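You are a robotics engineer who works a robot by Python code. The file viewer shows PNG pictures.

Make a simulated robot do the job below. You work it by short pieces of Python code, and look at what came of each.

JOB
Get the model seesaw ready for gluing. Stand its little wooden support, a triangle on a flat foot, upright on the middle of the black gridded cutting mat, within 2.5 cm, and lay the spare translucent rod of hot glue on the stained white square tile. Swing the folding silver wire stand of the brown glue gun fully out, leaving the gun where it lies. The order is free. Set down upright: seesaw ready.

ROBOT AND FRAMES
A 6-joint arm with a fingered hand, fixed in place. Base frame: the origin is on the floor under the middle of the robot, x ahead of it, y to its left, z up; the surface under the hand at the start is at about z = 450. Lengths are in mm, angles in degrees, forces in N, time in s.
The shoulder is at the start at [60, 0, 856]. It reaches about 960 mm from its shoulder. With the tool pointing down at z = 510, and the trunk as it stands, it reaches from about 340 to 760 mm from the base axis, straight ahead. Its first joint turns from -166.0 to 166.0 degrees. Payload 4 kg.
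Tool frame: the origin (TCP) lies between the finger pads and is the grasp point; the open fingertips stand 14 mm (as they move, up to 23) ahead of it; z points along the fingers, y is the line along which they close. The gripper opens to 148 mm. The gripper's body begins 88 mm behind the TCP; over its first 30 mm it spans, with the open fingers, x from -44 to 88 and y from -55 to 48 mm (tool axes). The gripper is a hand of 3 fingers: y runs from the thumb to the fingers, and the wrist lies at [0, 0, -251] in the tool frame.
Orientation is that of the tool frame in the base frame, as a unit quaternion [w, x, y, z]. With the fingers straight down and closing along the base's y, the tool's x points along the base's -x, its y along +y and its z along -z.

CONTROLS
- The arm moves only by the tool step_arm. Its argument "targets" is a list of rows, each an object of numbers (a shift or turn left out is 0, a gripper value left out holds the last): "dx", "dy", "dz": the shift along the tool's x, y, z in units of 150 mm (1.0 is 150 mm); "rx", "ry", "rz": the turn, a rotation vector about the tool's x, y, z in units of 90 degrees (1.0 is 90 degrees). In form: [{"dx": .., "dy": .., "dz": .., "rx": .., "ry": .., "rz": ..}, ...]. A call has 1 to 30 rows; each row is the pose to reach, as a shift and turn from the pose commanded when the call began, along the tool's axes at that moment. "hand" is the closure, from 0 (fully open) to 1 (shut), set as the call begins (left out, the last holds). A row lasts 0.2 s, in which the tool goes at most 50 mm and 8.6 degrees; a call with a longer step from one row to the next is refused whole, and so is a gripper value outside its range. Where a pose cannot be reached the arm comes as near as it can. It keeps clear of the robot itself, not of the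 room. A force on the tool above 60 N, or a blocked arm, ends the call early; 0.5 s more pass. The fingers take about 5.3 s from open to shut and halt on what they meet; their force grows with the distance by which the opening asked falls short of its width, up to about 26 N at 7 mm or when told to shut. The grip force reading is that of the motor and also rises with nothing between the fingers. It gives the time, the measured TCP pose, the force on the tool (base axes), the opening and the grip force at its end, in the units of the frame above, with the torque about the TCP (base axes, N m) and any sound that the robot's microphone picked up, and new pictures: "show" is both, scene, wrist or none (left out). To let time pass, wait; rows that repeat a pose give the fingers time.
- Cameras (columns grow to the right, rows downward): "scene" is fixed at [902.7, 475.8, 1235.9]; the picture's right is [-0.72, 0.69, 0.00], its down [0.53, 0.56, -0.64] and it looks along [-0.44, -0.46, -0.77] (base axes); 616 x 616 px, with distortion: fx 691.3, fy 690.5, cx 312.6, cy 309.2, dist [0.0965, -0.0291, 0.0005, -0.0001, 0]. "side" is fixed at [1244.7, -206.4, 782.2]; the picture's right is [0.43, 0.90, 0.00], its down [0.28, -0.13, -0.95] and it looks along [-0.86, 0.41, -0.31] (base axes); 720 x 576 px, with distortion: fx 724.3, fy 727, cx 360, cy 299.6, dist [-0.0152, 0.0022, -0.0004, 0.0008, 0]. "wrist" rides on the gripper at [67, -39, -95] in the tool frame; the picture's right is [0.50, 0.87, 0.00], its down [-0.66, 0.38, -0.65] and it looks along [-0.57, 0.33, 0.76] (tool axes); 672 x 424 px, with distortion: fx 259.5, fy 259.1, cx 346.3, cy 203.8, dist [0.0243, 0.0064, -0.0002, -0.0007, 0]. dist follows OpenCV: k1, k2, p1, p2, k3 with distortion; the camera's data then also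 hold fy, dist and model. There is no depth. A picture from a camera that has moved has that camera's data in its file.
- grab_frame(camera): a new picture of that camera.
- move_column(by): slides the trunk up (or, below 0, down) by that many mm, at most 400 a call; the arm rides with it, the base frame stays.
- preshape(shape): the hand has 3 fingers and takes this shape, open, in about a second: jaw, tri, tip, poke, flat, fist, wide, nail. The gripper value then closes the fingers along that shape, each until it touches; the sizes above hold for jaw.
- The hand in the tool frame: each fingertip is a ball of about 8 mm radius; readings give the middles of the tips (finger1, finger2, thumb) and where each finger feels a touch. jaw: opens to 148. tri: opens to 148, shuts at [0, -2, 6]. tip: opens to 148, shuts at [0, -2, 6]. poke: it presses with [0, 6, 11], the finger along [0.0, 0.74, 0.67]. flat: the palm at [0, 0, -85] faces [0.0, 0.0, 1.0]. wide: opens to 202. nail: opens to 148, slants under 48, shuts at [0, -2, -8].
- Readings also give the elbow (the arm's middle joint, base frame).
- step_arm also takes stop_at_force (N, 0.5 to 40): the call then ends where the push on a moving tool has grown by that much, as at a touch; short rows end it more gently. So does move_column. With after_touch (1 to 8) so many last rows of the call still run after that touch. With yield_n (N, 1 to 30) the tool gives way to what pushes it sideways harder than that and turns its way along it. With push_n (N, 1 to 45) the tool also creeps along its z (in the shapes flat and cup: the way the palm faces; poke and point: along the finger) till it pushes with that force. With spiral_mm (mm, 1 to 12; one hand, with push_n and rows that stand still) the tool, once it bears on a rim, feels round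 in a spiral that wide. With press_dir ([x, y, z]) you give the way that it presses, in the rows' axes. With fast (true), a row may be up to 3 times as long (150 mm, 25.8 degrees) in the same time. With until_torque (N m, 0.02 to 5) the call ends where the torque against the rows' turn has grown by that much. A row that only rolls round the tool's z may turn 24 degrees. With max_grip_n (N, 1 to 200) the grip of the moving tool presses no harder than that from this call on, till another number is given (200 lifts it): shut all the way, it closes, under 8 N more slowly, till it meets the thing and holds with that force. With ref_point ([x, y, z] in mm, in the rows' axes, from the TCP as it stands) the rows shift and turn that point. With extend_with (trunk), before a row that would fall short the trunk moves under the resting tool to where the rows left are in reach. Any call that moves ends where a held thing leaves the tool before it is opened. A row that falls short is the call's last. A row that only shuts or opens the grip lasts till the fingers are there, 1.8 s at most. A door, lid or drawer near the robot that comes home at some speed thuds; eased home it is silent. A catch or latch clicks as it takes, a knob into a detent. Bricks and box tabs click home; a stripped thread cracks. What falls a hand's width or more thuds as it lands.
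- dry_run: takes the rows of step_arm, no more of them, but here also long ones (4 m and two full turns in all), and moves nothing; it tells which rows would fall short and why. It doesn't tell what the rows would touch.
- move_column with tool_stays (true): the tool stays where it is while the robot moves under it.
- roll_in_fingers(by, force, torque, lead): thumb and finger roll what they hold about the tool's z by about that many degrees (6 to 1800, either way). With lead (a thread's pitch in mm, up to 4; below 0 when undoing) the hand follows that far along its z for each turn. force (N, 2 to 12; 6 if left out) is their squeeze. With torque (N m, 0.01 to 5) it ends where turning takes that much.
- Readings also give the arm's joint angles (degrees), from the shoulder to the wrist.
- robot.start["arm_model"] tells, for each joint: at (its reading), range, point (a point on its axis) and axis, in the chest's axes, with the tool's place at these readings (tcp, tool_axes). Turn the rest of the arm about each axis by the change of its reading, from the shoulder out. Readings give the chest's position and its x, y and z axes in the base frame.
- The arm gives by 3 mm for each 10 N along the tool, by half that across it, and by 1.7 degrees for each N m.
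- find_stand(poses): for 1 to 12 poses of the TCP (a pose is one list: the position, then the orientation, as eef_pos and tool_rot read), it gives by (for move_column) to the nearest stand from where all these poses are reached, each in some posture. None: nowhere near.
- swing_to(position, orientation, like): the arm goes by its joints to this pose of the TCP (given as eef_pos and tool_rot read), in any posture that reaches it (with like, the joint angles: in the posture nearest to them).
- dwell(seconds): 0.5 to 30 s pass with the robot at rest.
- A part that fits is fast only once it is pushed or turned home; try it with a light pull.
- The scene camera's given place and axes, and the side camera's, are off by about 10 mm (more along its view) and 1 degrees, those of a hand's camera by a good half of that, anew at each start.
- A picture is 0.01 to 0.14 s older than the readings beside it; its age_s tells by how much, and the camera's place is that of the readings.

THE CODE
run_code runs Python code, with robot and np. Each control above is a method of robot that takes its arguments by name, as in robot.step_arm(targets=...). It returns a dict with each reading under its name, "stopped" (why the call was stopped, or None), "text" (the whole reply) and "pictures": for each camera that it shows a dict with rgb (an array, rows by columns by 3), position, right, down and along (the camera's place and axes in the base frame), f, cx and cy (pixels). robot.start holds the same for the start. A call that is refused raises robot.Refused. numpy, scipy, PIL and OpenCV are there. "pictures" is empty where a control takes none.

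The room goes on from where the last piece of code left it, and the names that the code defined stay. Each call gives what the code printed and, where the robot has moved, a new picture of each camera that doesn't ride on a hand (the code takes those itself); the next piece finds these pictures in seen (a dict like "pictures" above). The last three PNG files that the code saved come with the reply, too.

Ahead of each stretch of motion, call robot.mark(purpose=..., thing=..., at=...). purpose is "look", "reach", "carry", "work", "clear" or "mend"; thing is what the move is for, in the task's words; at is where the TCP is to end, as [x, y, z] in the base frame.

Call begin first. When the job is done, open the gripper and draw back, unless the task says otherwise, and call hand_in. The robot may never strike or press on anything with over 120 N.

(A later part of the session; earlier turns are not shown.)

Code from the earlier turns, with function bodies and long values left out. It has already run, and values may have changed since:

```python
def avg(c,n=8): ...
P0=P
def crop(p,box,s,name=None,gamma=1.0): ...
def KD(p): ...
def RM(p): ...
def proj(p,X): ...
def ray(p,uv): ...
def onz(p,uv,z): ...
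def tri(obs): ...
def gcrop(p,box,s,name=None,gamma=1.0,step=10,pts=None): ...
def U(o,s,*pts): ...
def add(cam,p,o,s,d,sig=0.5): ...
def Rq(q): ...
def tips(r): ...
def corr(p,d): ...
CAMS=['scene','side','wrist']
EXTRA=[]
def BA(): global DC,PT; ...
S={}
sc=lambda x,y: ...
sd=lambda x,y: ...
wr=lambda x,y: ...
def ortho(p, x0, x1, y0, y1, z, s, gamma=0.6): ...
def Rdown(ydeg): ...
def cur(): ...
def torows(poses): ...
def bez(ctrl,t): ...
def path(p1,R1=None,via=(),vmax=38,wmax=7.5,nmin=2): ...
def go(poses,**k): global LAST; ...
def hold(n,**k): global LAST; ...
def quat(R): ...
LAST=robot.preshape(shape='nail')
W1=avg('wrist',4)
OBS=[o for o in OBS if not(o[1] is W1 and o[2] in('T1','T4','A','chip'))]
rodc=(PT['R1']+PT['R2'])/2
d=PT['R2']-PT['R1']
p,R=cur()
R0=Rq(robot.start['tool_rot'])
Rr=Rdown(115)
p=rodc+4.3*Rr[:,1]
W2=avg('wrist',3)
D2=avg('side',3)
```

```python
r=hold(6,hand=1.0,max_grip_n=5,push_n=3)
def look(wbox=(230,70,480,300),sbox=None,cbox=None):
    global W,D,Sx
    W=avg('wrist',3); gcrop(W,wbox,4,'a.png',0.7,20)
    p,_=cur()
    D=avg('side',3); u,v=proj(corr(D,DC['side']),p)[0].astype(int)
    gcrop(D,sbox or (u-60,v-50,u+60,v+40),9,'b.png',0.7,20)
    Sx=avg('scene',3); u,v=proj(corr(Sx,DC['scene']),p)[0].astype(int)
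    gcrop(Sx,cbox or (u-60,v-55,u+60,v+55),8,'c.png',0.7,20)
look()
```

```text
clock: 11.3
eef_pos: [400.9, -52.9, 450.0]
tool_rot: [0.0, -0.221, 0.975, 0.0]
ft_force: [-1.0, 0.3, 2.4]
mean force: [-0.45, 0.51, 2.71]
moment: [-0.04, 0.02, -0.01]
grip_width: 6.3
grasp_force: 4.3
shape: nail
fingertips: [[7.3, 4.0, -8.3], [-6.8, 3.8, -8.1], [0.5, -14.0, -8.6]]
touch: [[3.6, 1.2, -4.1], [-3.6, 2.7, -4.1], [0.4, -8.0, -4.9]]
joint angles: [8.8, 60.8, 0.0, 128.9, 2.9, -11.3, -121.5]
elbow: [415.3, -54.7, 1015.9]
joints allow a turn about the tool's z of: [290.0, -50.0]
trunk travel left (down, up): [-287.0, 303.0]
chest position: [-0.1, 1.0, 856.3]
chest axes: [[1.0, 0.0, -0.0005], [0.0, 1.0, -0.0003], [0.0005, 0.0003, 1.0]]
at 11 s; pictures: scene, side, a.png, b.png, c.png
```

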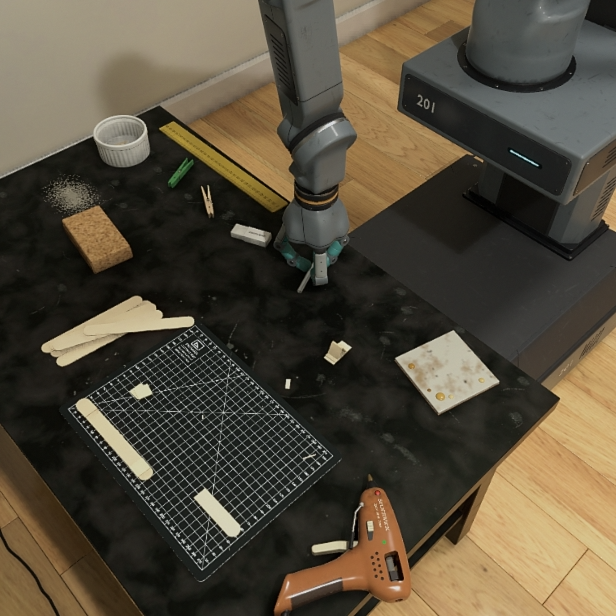

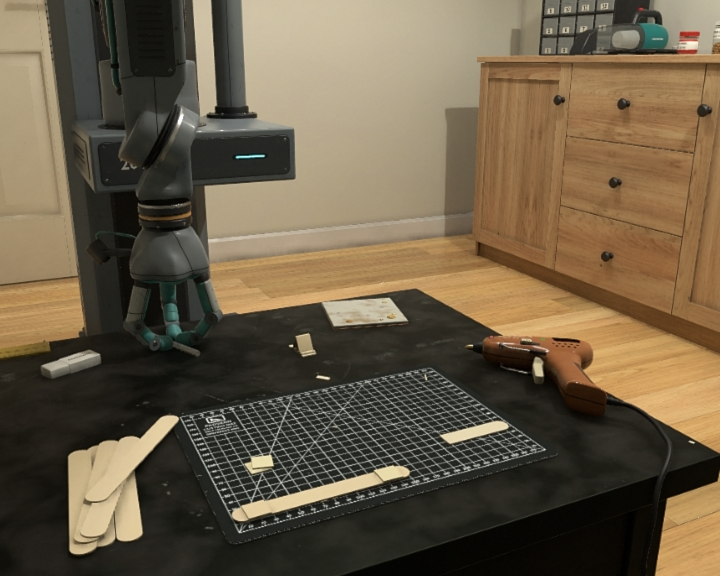

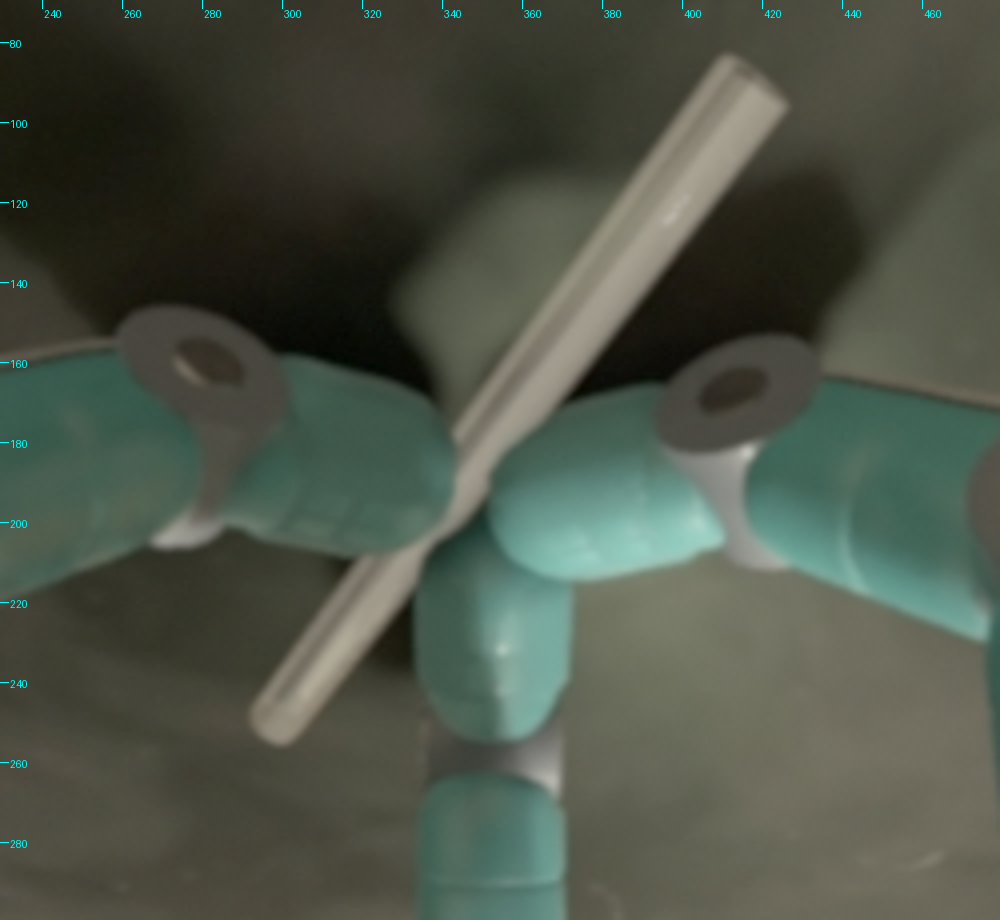

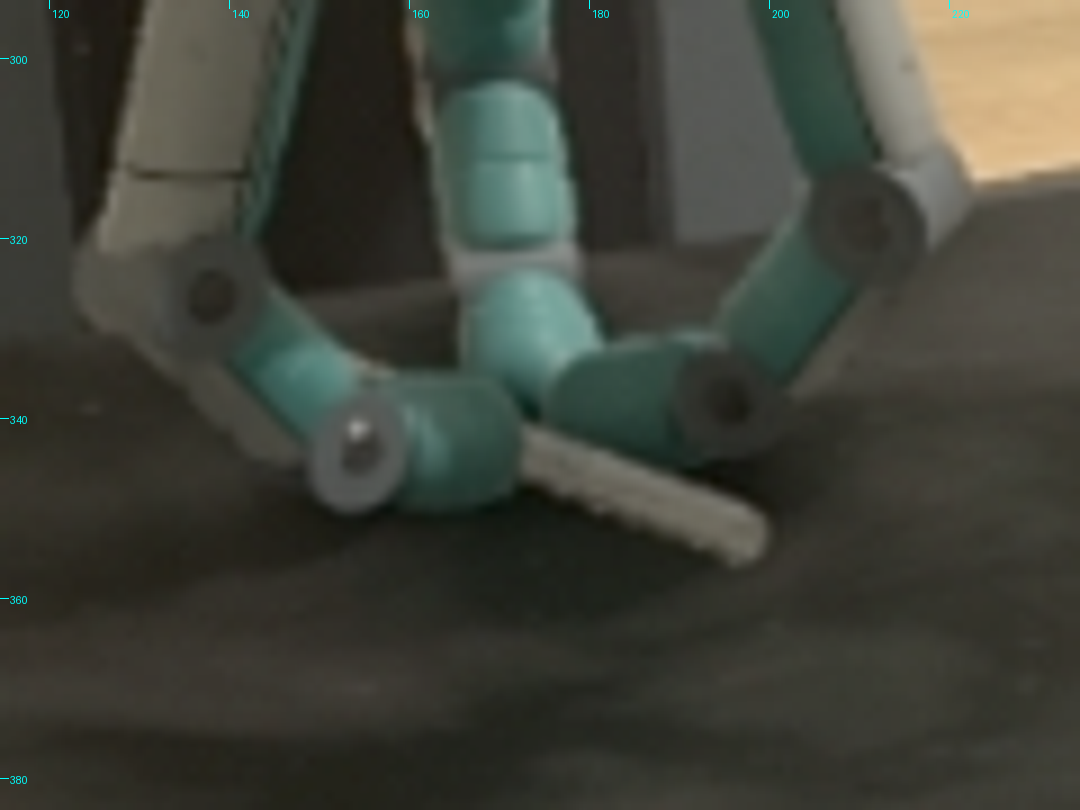

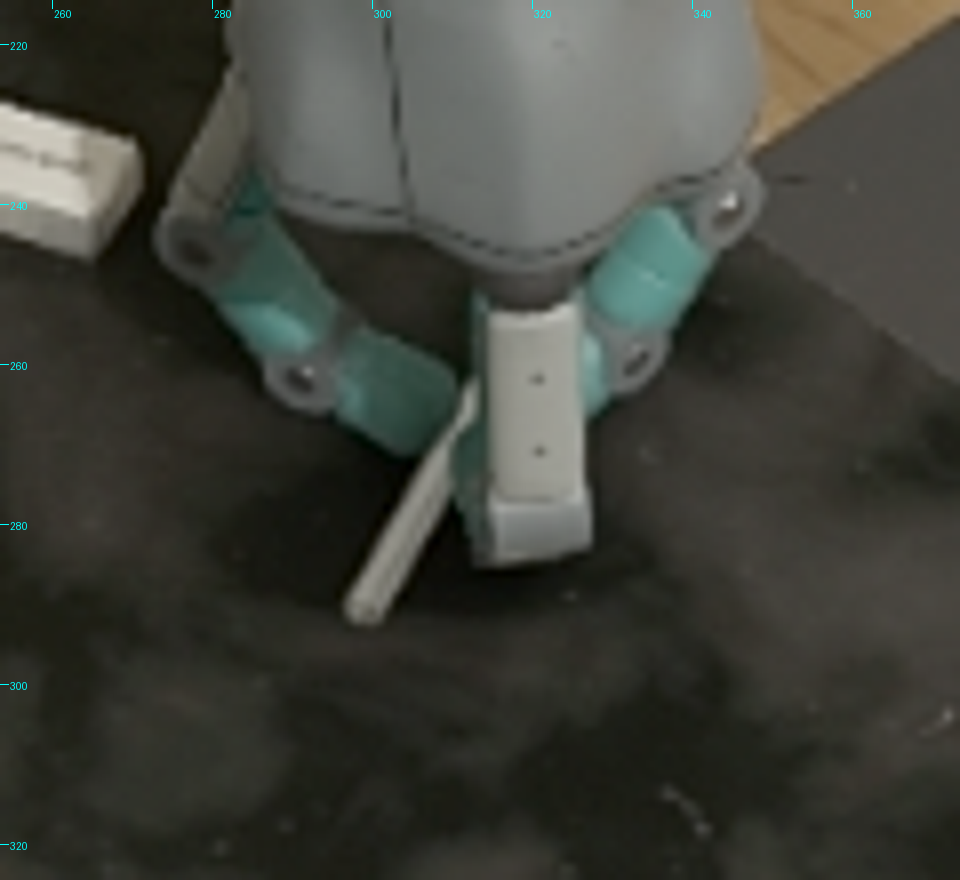

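```python
tilec=np.mean([PT['T%d'%i] for i in (1,2,3,4)],0)
Rt=Rdown(57); pt_=tilec+5*Rt[:,1]+1*Rt[:,0]
robot.mark(purpose='carry',thing='spare translucent rod of hot glue',at=[float(pt_[0]),float(pt_[1]),456])
p,R=cur()
r=go([(p+[0,0,h],R) for h in (4,11,19)])
look()
```

```text
clock: 12.6
eef_pos: [401.2, -50.8, 468.2]
tool_rot: [-0.001, -0.221, 0.975, 0.0]
ft_force: [-0.2, 0.4, -0.3]
moment: [-0.02, -0.02, 0.02]
grip_width: 6.5
grasp_force: 4.9
shape: nail
fingertips: [[7.3, 4.0, -8.3], [-6.8, 3.8, -8.1], [0.3, -13.9, -8.4]]
touch: [[2.0, 1.9, -4.5], -, [-0.1, -8.3, -5.3]]
joint angles: [8.8, 57.9, 0.0, 130.5, 2.4, -9.6, -121.9]
elbow: [409.7, -53.8, 1033.9]
joints allow a turn about the tool's z of: [290.0, -50.0]
trunk travel left (down, up): [-287.0, 303.0]
chest position: [-0.0, 1.0, 856.3]
chest axes: [[1.0, 0.0, -0.0006], [0.0, 1.0, -0.0002], [0.0006, 0.0002, 1.0]]
at 13 s; pictures: scene, side, a.png, b.png, c.png
```

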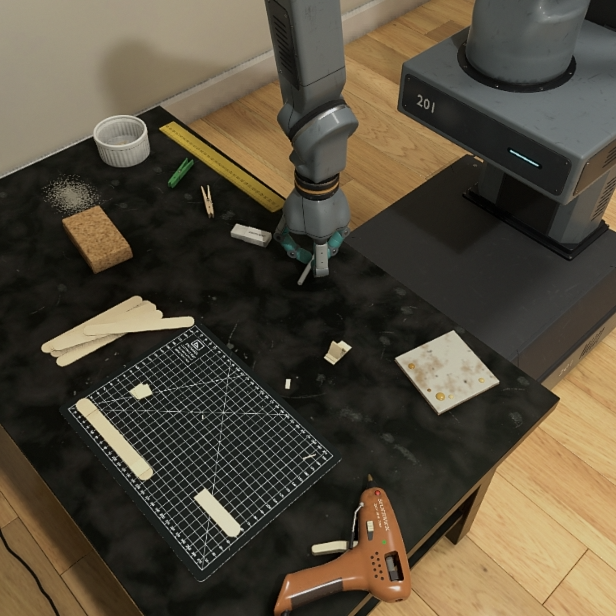

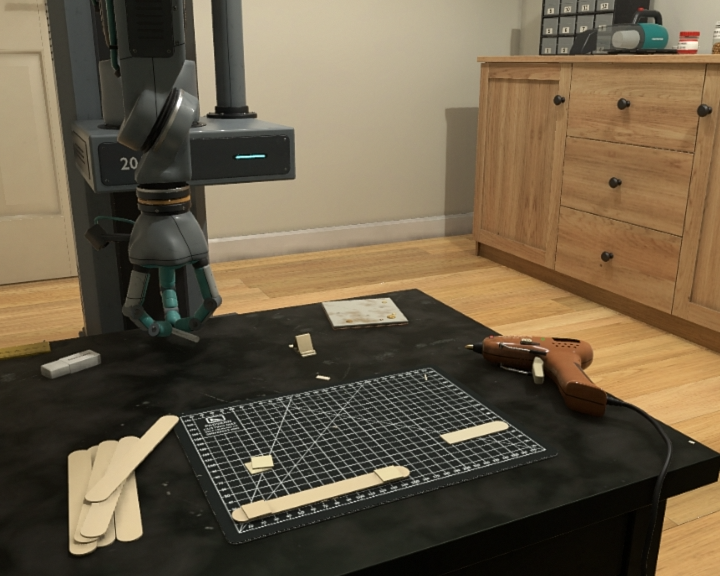

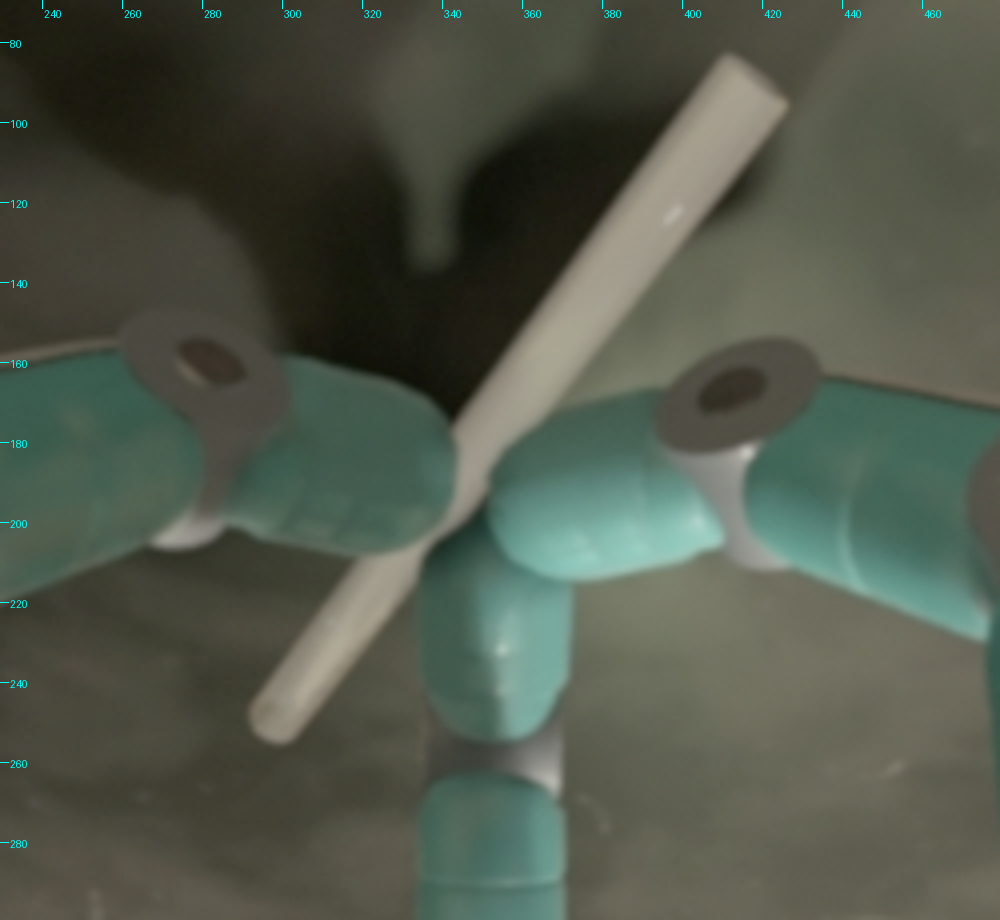

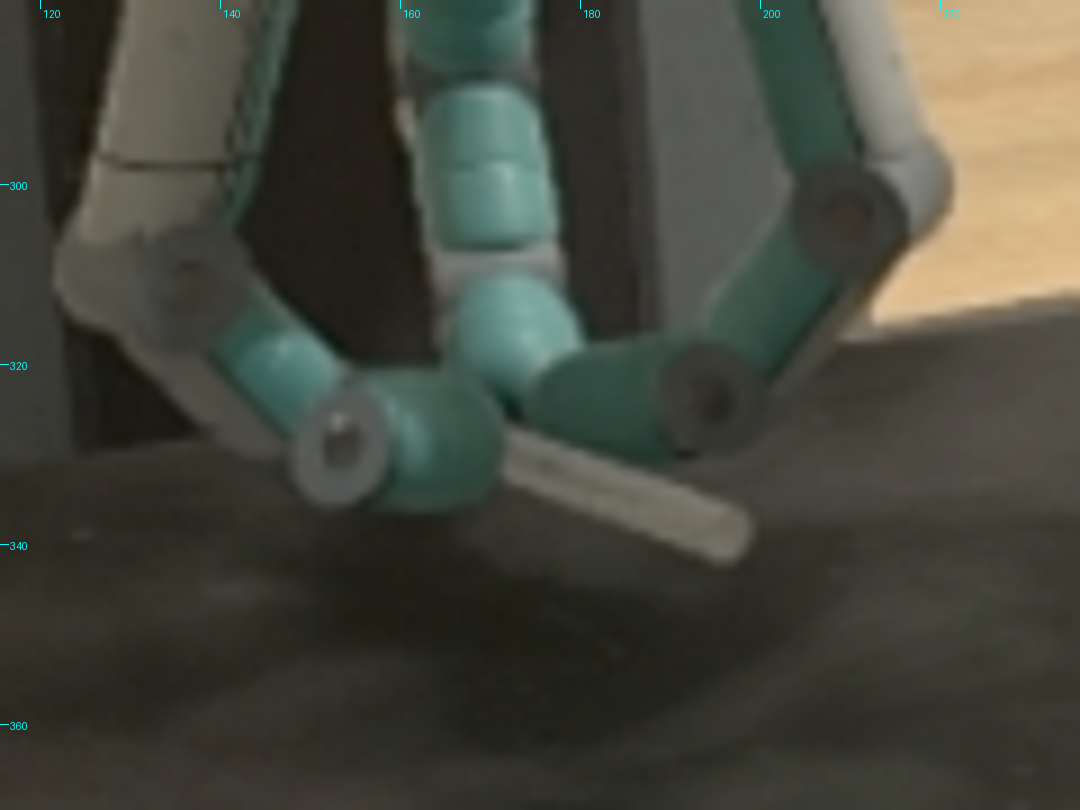

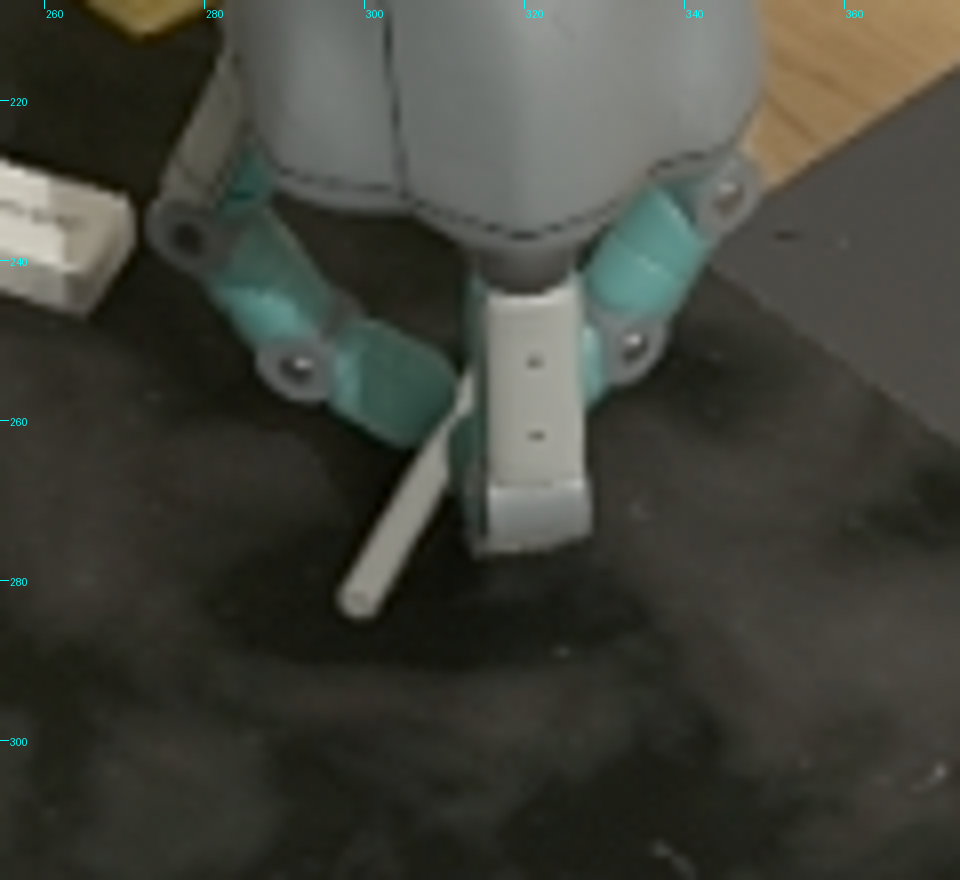

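```python
p,R=cur(); q=pt_.copy(); q[2]=464
r=go(path(q,Rt,via=[p+[0,10,48],q+[0,-10,52]],nmin=14))
look(wbox=(200,40,500,320))
```

```text
clock: 16.6
eef_pos: [401.2, 206.4, 464.3]
tool_rot: [0.0, 0.285, 0.958, 0.001]
ft_force: [-1.4, -0.1, 1.3]
moment: [0.0, -0.01, -0.01]
grip_width: 6.5
grasp_force: 4.4
shape: nail
fingertips: [[7.3, 4.0, -8.3], [-6.8, 3.8, -8.1], [0.3, -13.9, -8.4]]
touch: [[2.1, 2.1, -4.6], [-2.9, 1.7, -3.7], [-0.3, -7.3, -5.2]]
joint angles: [-31.0, 58.8, 0.0, 120.2, 9.0, 1.0, -35.4]
elbow: [363.8, 184.7, 1028.4]
joints allow a turn about the tool's z of: [360.0, -260.0]
trunk travel left (down, up): [-287.0, 303.0]
chest position: [0.6, 0.3, 855.8]
chest axes: [[1.0, 0.0, -0.0005], [0.0, 1.0, -0.001], [0.0005, 0.001, 1.0]]
at 17 s; pictures: scene, side, a.png, b.png, c.png
```

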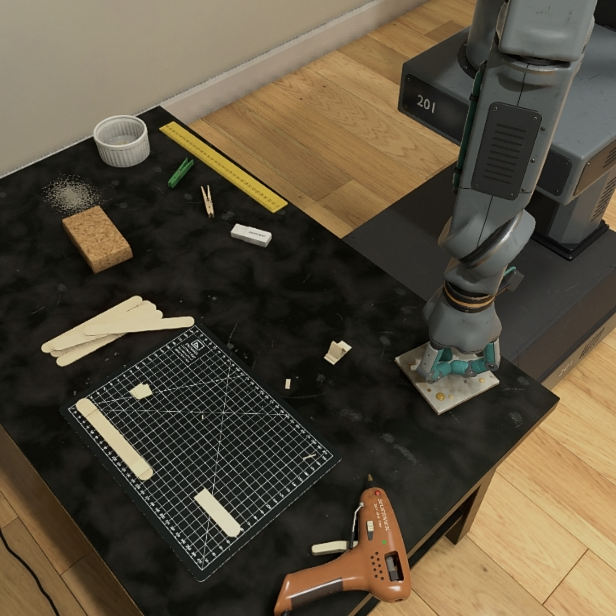

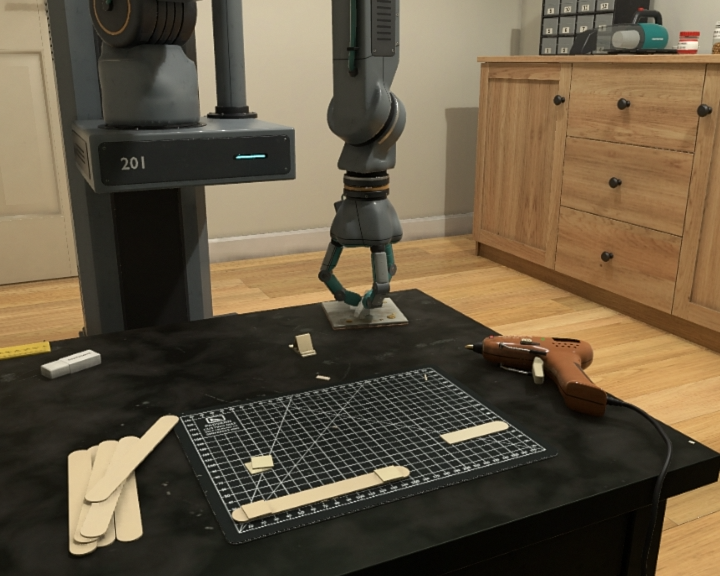

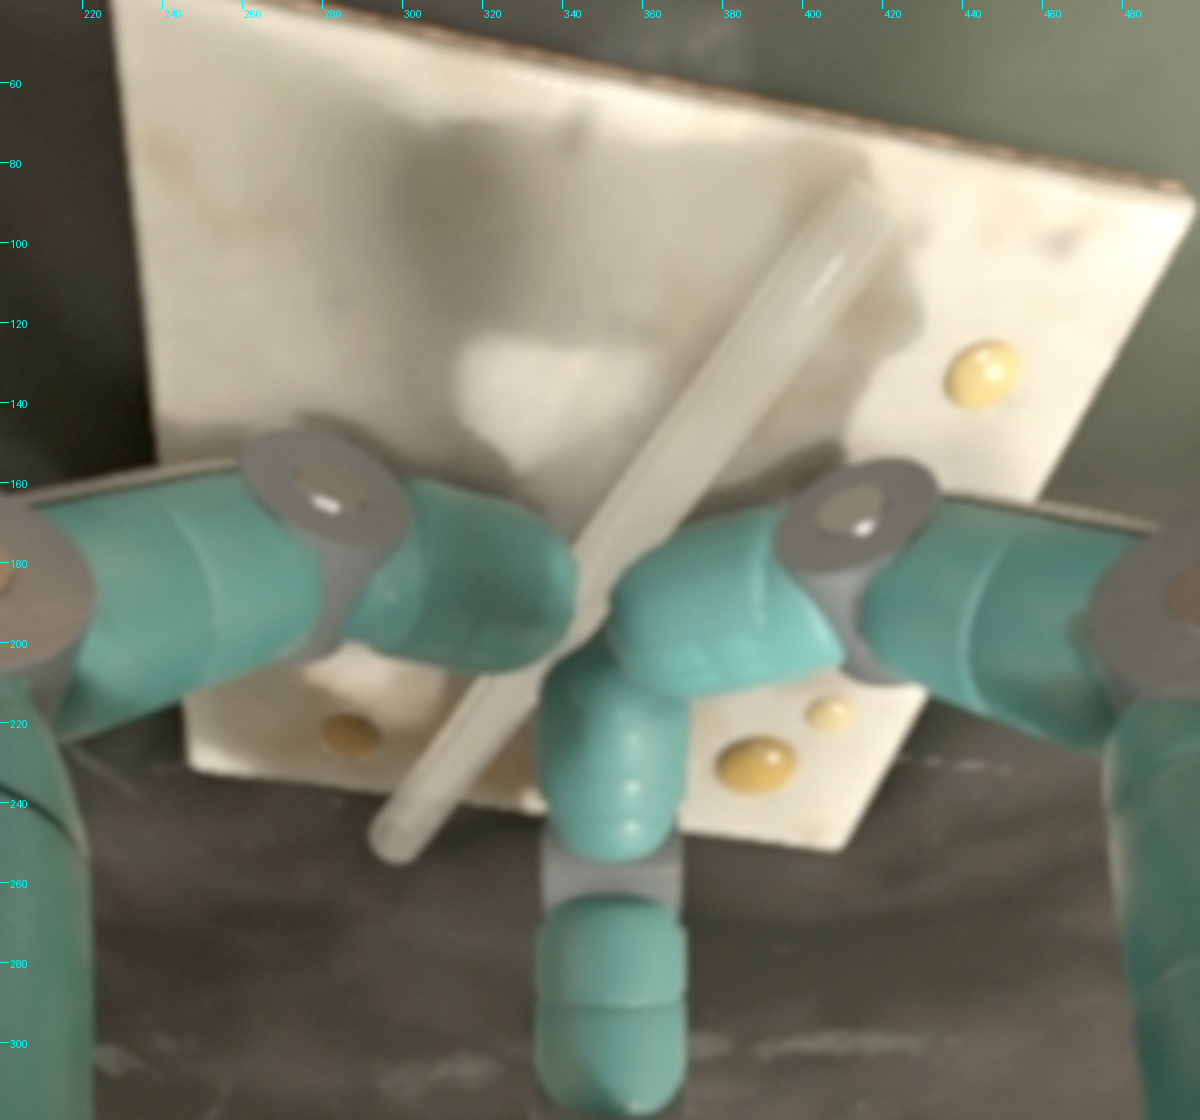

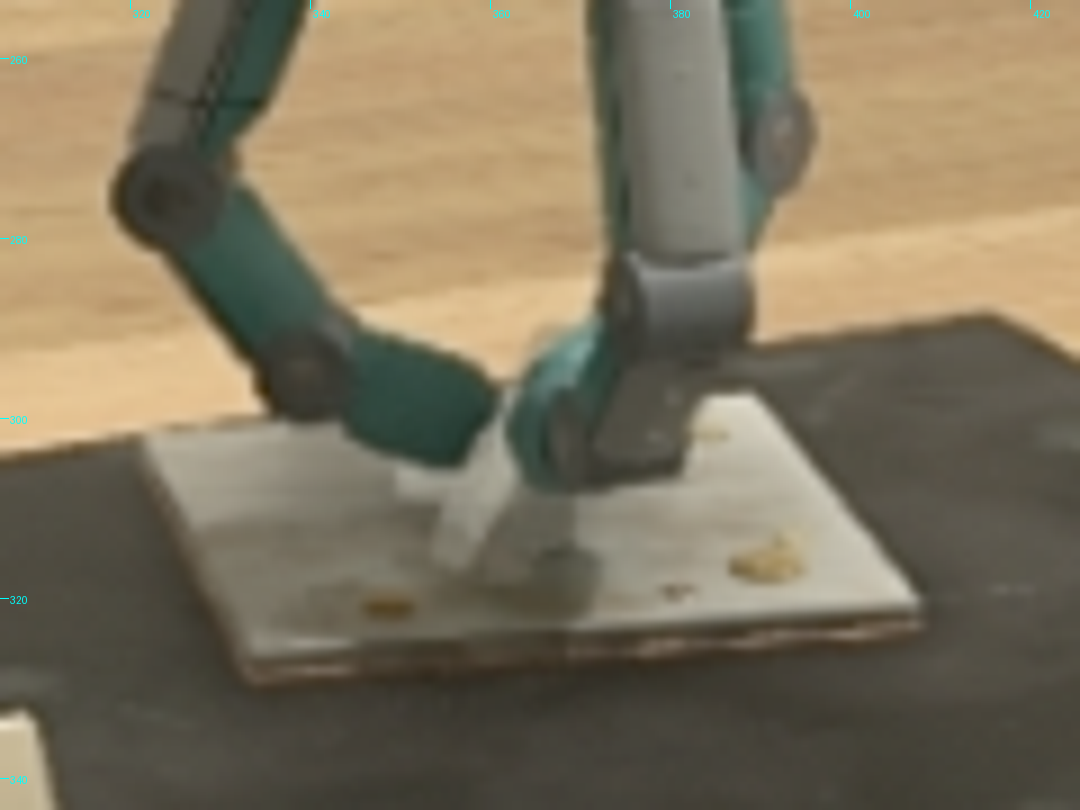

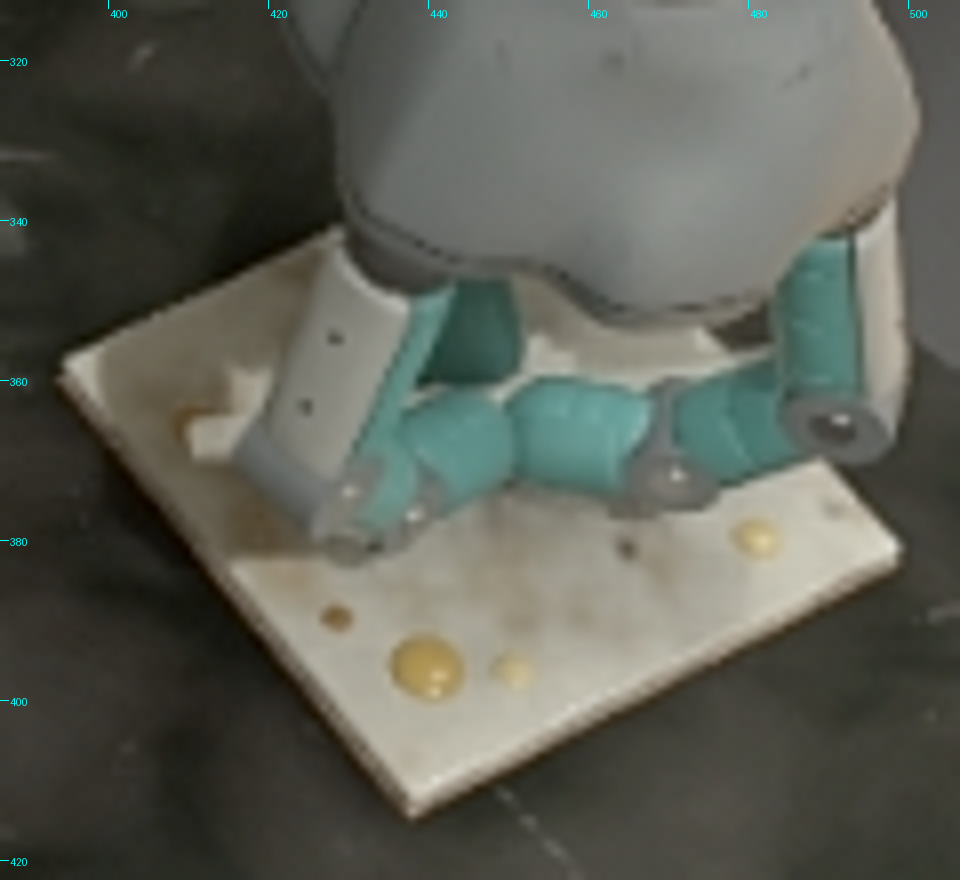

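```python
W3=W; L3=LAST
Wc=corr(W,DC['wrist'])
for n,xy in dict(T2=(1198,199),T3=(842,851),T4=(190,769)).items(): print(n,onz(Wc,U((200,40),4,xy),455.1).round(1),PT[n].round(1))
e=[onz(Wc,U((230,70),4,xy),468) for xy in [(757,80),(275,720)]]
print(e,np.mean(e,0),tilec,np.linalg.norm(e[0]-e[1]))
p,R=cur(); print(R.T@(W['position']-p))
```

```text
T2 [362.4 262.8 455.1] [361.2 262.8 455.2]
T3 [461.3 240.  455.1] [458.6 240.1 455.1]
T4 [438.3 140.8 455.1] [436.  142.7 455.1]
[array([356.55827009, 229.33689648, 468.        ]), array([440.17062695, 173.35918002, 468.        ])] [398.36444852 201.34803825 468.        ] [398.50246544 202.89758428 455.13587623] 100.62072828232732
[ 67.04292936 -40.43955675 -95.43949849]
at 17 s; pictures: none, as the robot has not moved
```

```python
p,R=cur(); q=p+[1.3,0.5,0]
r=go([([q[0],q[1],z],Rt) for z in (461,458.5,457,456.2,455.5,454.9,454.3)],stop_at_force=2)
```

```text
clock: 18.4
eef_pos: [402.2, 208.1, 455.7]
tool_rot: [0.0, 0.285, 0.958, 0.0]
ft_force: [0.1, 0.4, 1.5]
moment: [-0.02, 0.0, 0.02]
grip_width: 6.5
grasp_force: 4.7
shape: nail
fingertips: [[7.3, 4.0, -8.3], [-6.8, 3.8, -8.1], [-0.3, -14.2, -8.9]]
touch: [[3.7, 1.8, -4.4], [-3.4, 2.0, -3.3], [0.8, -8.5, -5.2]]
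joint angles: [-31.0, 60.2, 0.0, 119.4, 8.2, 0.5, -34.3]
elbow: [365.7, 185.0, 1019.6]
joints allow a turn about the tool's z of: [360.0, -310.0]
trunk travel left (down, up): [-287.0, 303.0]
chest position: [0.6, 0.3, 855.9]
chest axes: [[1.0, 0.0, -0.0005], [0.0, 1.0, -0.001], [0.0005, 0.001, 1.0]]
at 18 s; pictures: scene, side
```

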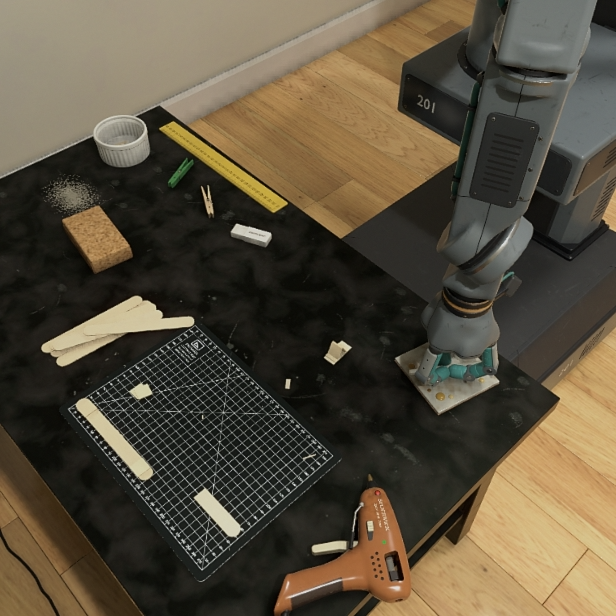

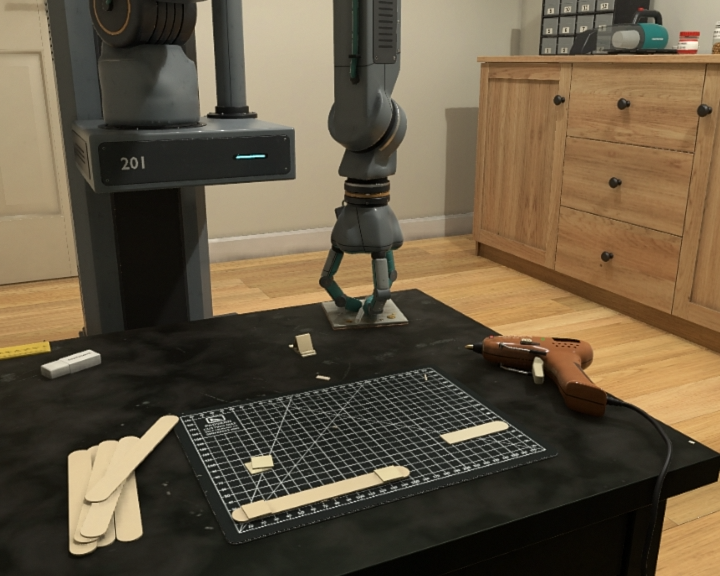

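```python
p,R=cur()
robot.mark(purpose='clear',thing='spare translucent rod of hot glue',at=[float(p[0]),float(p[1]),510])
r=hold(3,hand=0.8)
look(wbox=(200,40,500,320))
```

```text
clock: 20.3
eef_pos: [401.9, 208.0, 455.7]
tool_rot: [0.0, 0.285, 0.958, 0.0]
ft_force: [-0.5, 0.3, 2.2]
mean force: [0.24, 0.19, 1.16]
moment: [0.03, -0.02, 0.01]
grip_width: 30.1
grasp_force: 0.0
shape: nail
fingertips: [[20.3, 12.2, -7.7], [-19.7, 10.8, -7.5], [0.9, -21.7, -7.7]]
touch: [[16.1, 10.4, -0.6], -, -]
joint angles: [-31.0, 60.1, 0.0, 119.4, 8.2, 0.5, -34.3]
elbow: [365.7, 185.0, 1019.6]
joints allow a turn about the tool's z of: [360.0, -310.0]
trunk travel left (down, up): [-287.0, 303.0]
chest position: [0.6, 0.3, 855.8]
chest axes: [[1.0, 0.0, -0.0004], [0.0, 1.0, -0.001], [0.0004, 0.001, 1.0]]
at 20 s; pictures: scene, side, a.png, b.png, c.png
```

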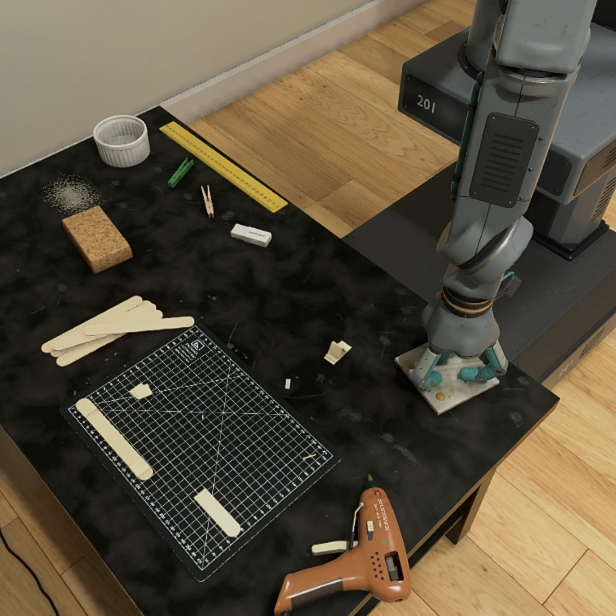

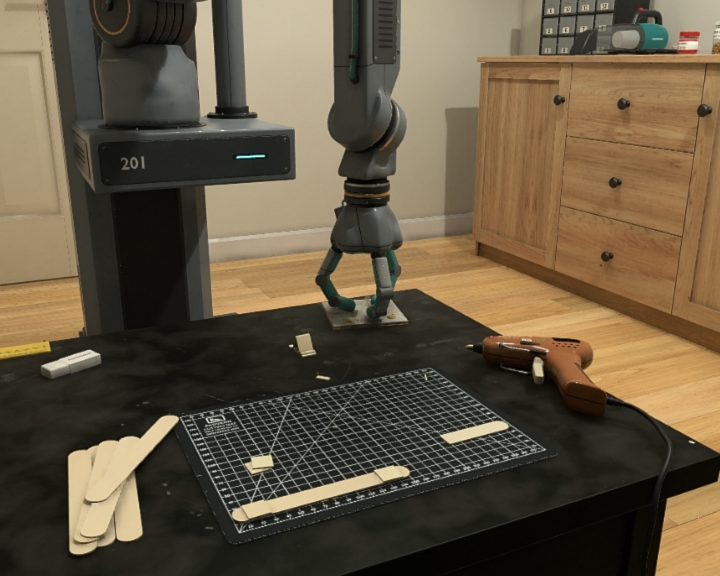

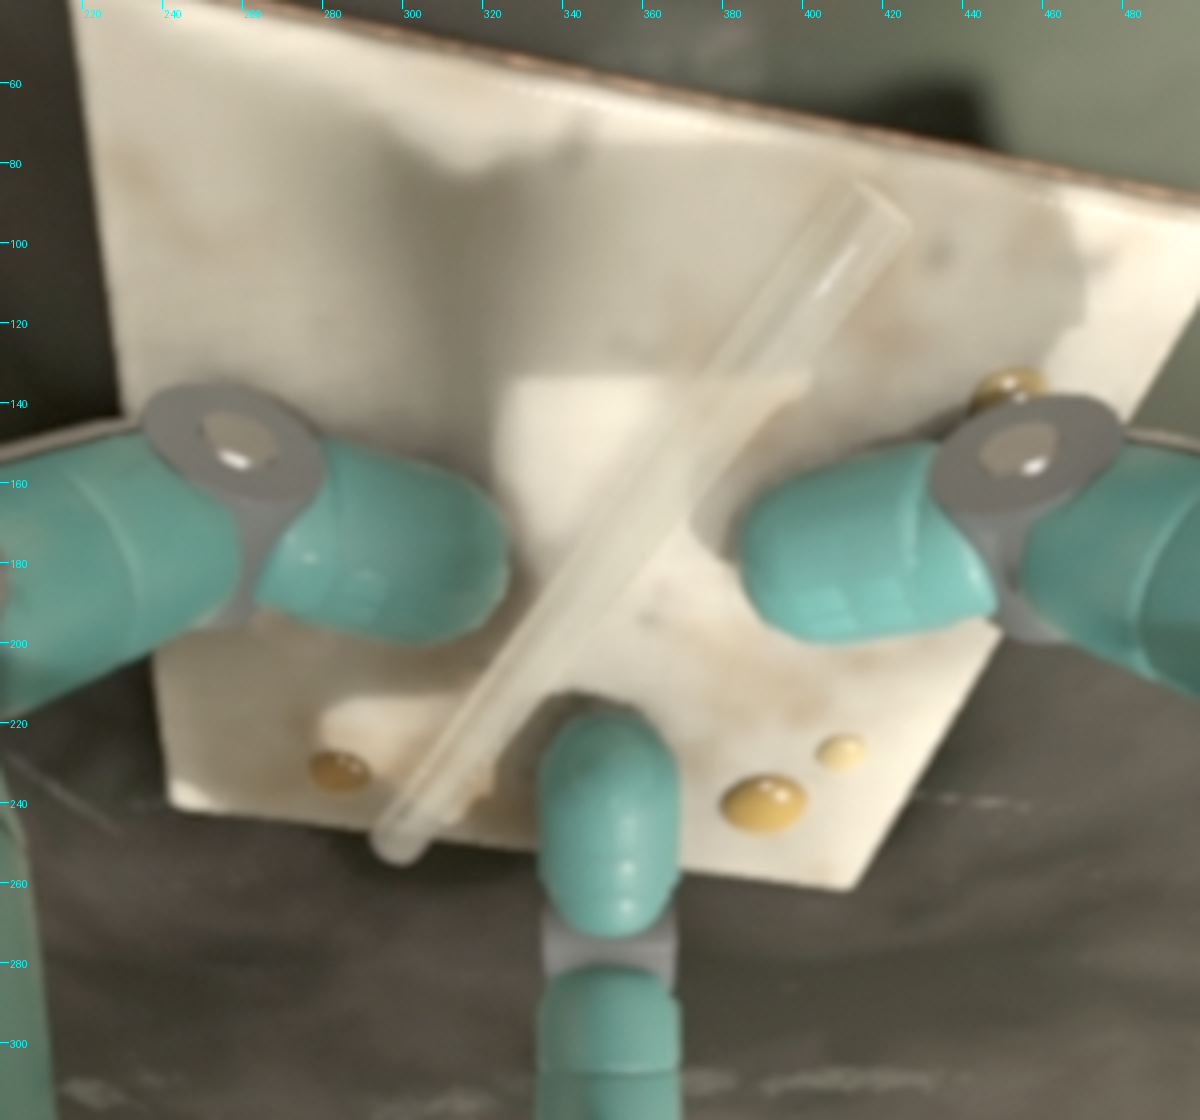

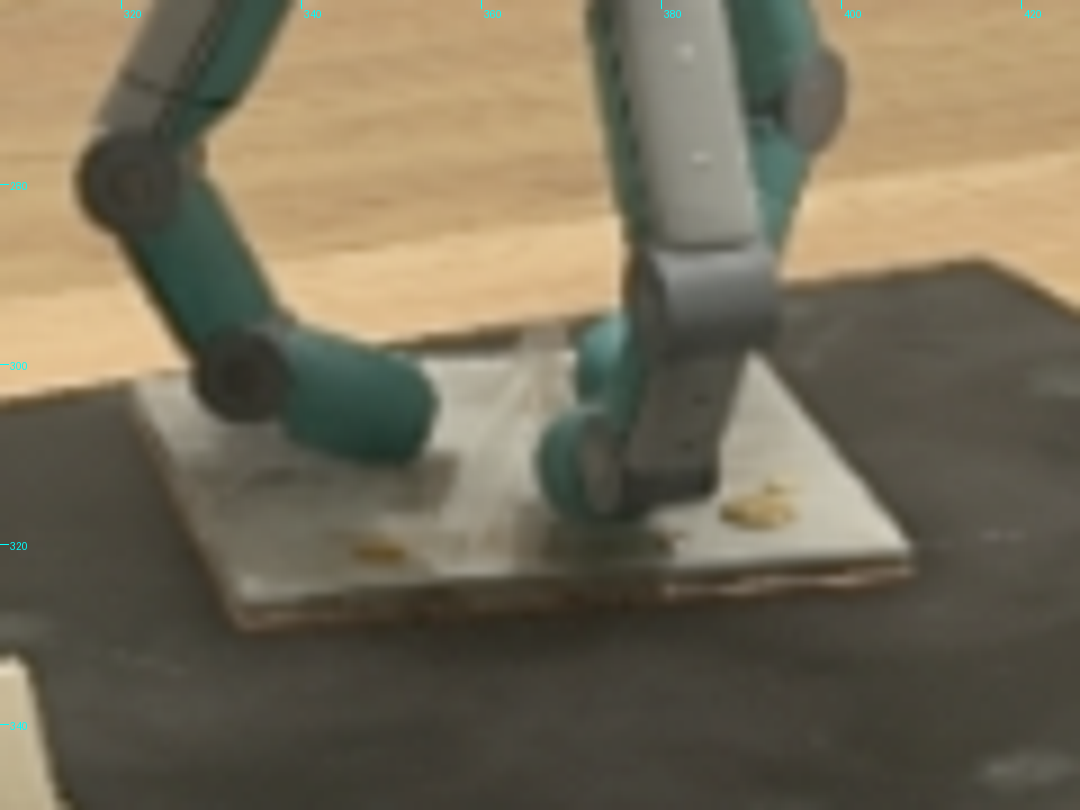

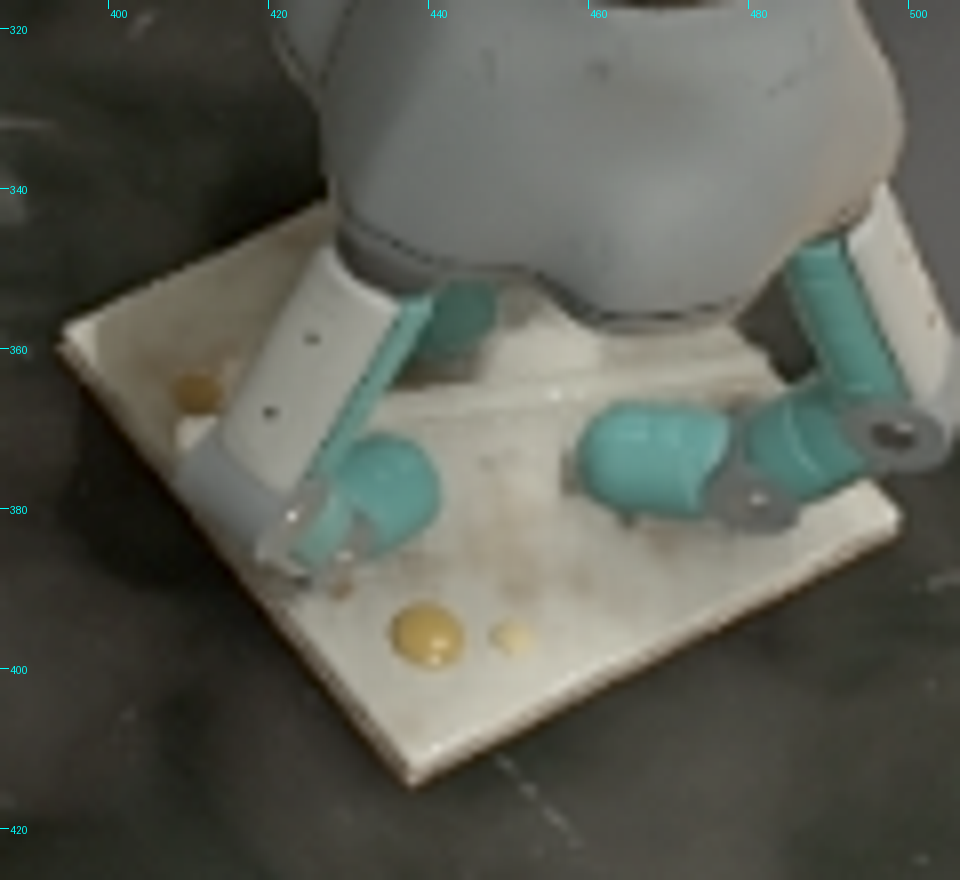

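```python
add('wrist',W3,(200,40),4,dict(T2=(1198,199),T3=(842,851),T4=(190,769)),1.5)
EXTRA.append(lambda pt:[(pt['TC'][2]-450.2)/.4,(pt['R1'][2]-453.7)/.4])
s=BA()
C={c:corr(P0[c],DC[c]) for c in CAMS}
sc=lambda x,y:(C['scene'],U((310,325),16,(x,y)))
sd=lambda x,y:(C['side'],U((275,318),16,(x,y)))
wr=lambda x,y:(C['wrist'],U((422,100),16,(x,y)))
for n,o in dict(nr=[sc(512,243),sd(213,437),wr(525,170)],nl=[sc(678,358),wr(735,280)],fr=[sc(215,519),sd(448,625),wr(162,645)],fl=[sc(379,644),sd(668,572),wr(362,745)],tr=[sc(362,255),sd(328,295),wr(395,565)],tl=[sc(530,372),sd(548,248),wr(612,668)]).items():
    X,e=tri(o);S[n]=X;print(n,X.round(1),e)
supc=np.mean([S[n] for n in('nr','nl','fr','fl')],0); d=S['fr']+S['fl']-S['nr']-S['nl']; sa=np.degrees(np.arctan2(d[1],d[0])); print(supc,sa)
assert abs(sa-5)<3 and np.linalg.norm(supc[:2]-[483,81])<5
Rs=Rdown(sa); q=supc+3.9*Rs[:,1]; q[2]=488
p,R=cur()
up=[(p+[0,0,h],R) for h in (3,10)]
keep=LAST; LAST=dict(LAST); LAST['eef_pos']=p+[0,0,18]
rest=path(q,Rs,via=[p+[0,0,62],q+[0,0,35]],nmin=12); LAST=keep
robot.mark(purpose='reach',thing='little wooden support',at=[float(q[0]),float(q[1]),455])
r=go(up+rest)
look(wbox=(200,40,500,320))
```

```text
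cost 45.921895456662746 166
scene [ 2.12 -0.7  13.81 -0.24  0.41  0.53]
side [ 0.38  1.29  4.27  0.03 -0.15  0.16]
wrist [-1.16  2.94  1.81  0.49  0.55  0.66]
res scene B [0.9 0.1]
res wrist B [-0.7  1. ]
res wrist C [-0.4 -1.1]
res wrist s2 [-1.1  0.2]
res scene T4 [-0.9 -0.2]
res wrist T4 [1.1 1.3]
nr [464.3  69.8 451.7] [array([ 0.3, -0.1]), array([0., 0.]), array([-0.5,  0.2])]
nl [462.6  88.6 451.6] [array([ 0.3, -0.1]), array([-0.4,  0.1])]
fr [504.2  73.5 451.2] [array([0.1, 0.2]), array([ 0. , -0.3]), array([-0.2, -0.1])]
fl [502.7  92.1 451.4] [array([ 0.1, -0.2]), array([ 0.5, -0.2]), array([-0.4, -0.3])]
tr [485.9  71.9 470.9] [array([0. , 0.1]), array([ 0.3, -0.4]), array([-0.3, -0.4])]
tl [484.   90.4 471. ] [array([ 0., -0.]), array([ 0.5, -0.4]), array([-0.5, -0.5])]
[483.48854418  80.99035551 451.4607606 ] 5.14512542544721
clock: 23.8
eef_pos: [488.5, 77.7, 487.3]
tool_rot: [0.0, 0.674, 0.739, -0.001]
ft_force: [-0.9, -1.0, 0.2]
moment: [0.04, 0.02, 0.0]
grip_width: 29.1
grasp_force: 0.0
shape: nail
fingertips: [[19.1, 11.2, -7.9], [-19.9, 12.8, -7.8], [0.9, -21.7, -7.7]]
joint angles: [-10.4, 56.6, 0.0, 114.2, -2.9, 10.7, 2.8]
elbow: [402.2, 66.2, 1044.2]
joints allow a turn about the tool's z of: [170.0, -180.0]
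trunk travel left (down, up): [-287.0, 303.0]
chest position: [0.8, -0.0, 855.8]
chest axes: [[1.0, 0.0, -0.0007], [0.0, 1.0, -0.0006], [0.0007, 0.0006, 1.0]]
at 24 s; pictures: scene, side, a.png, b.png, c.png
```

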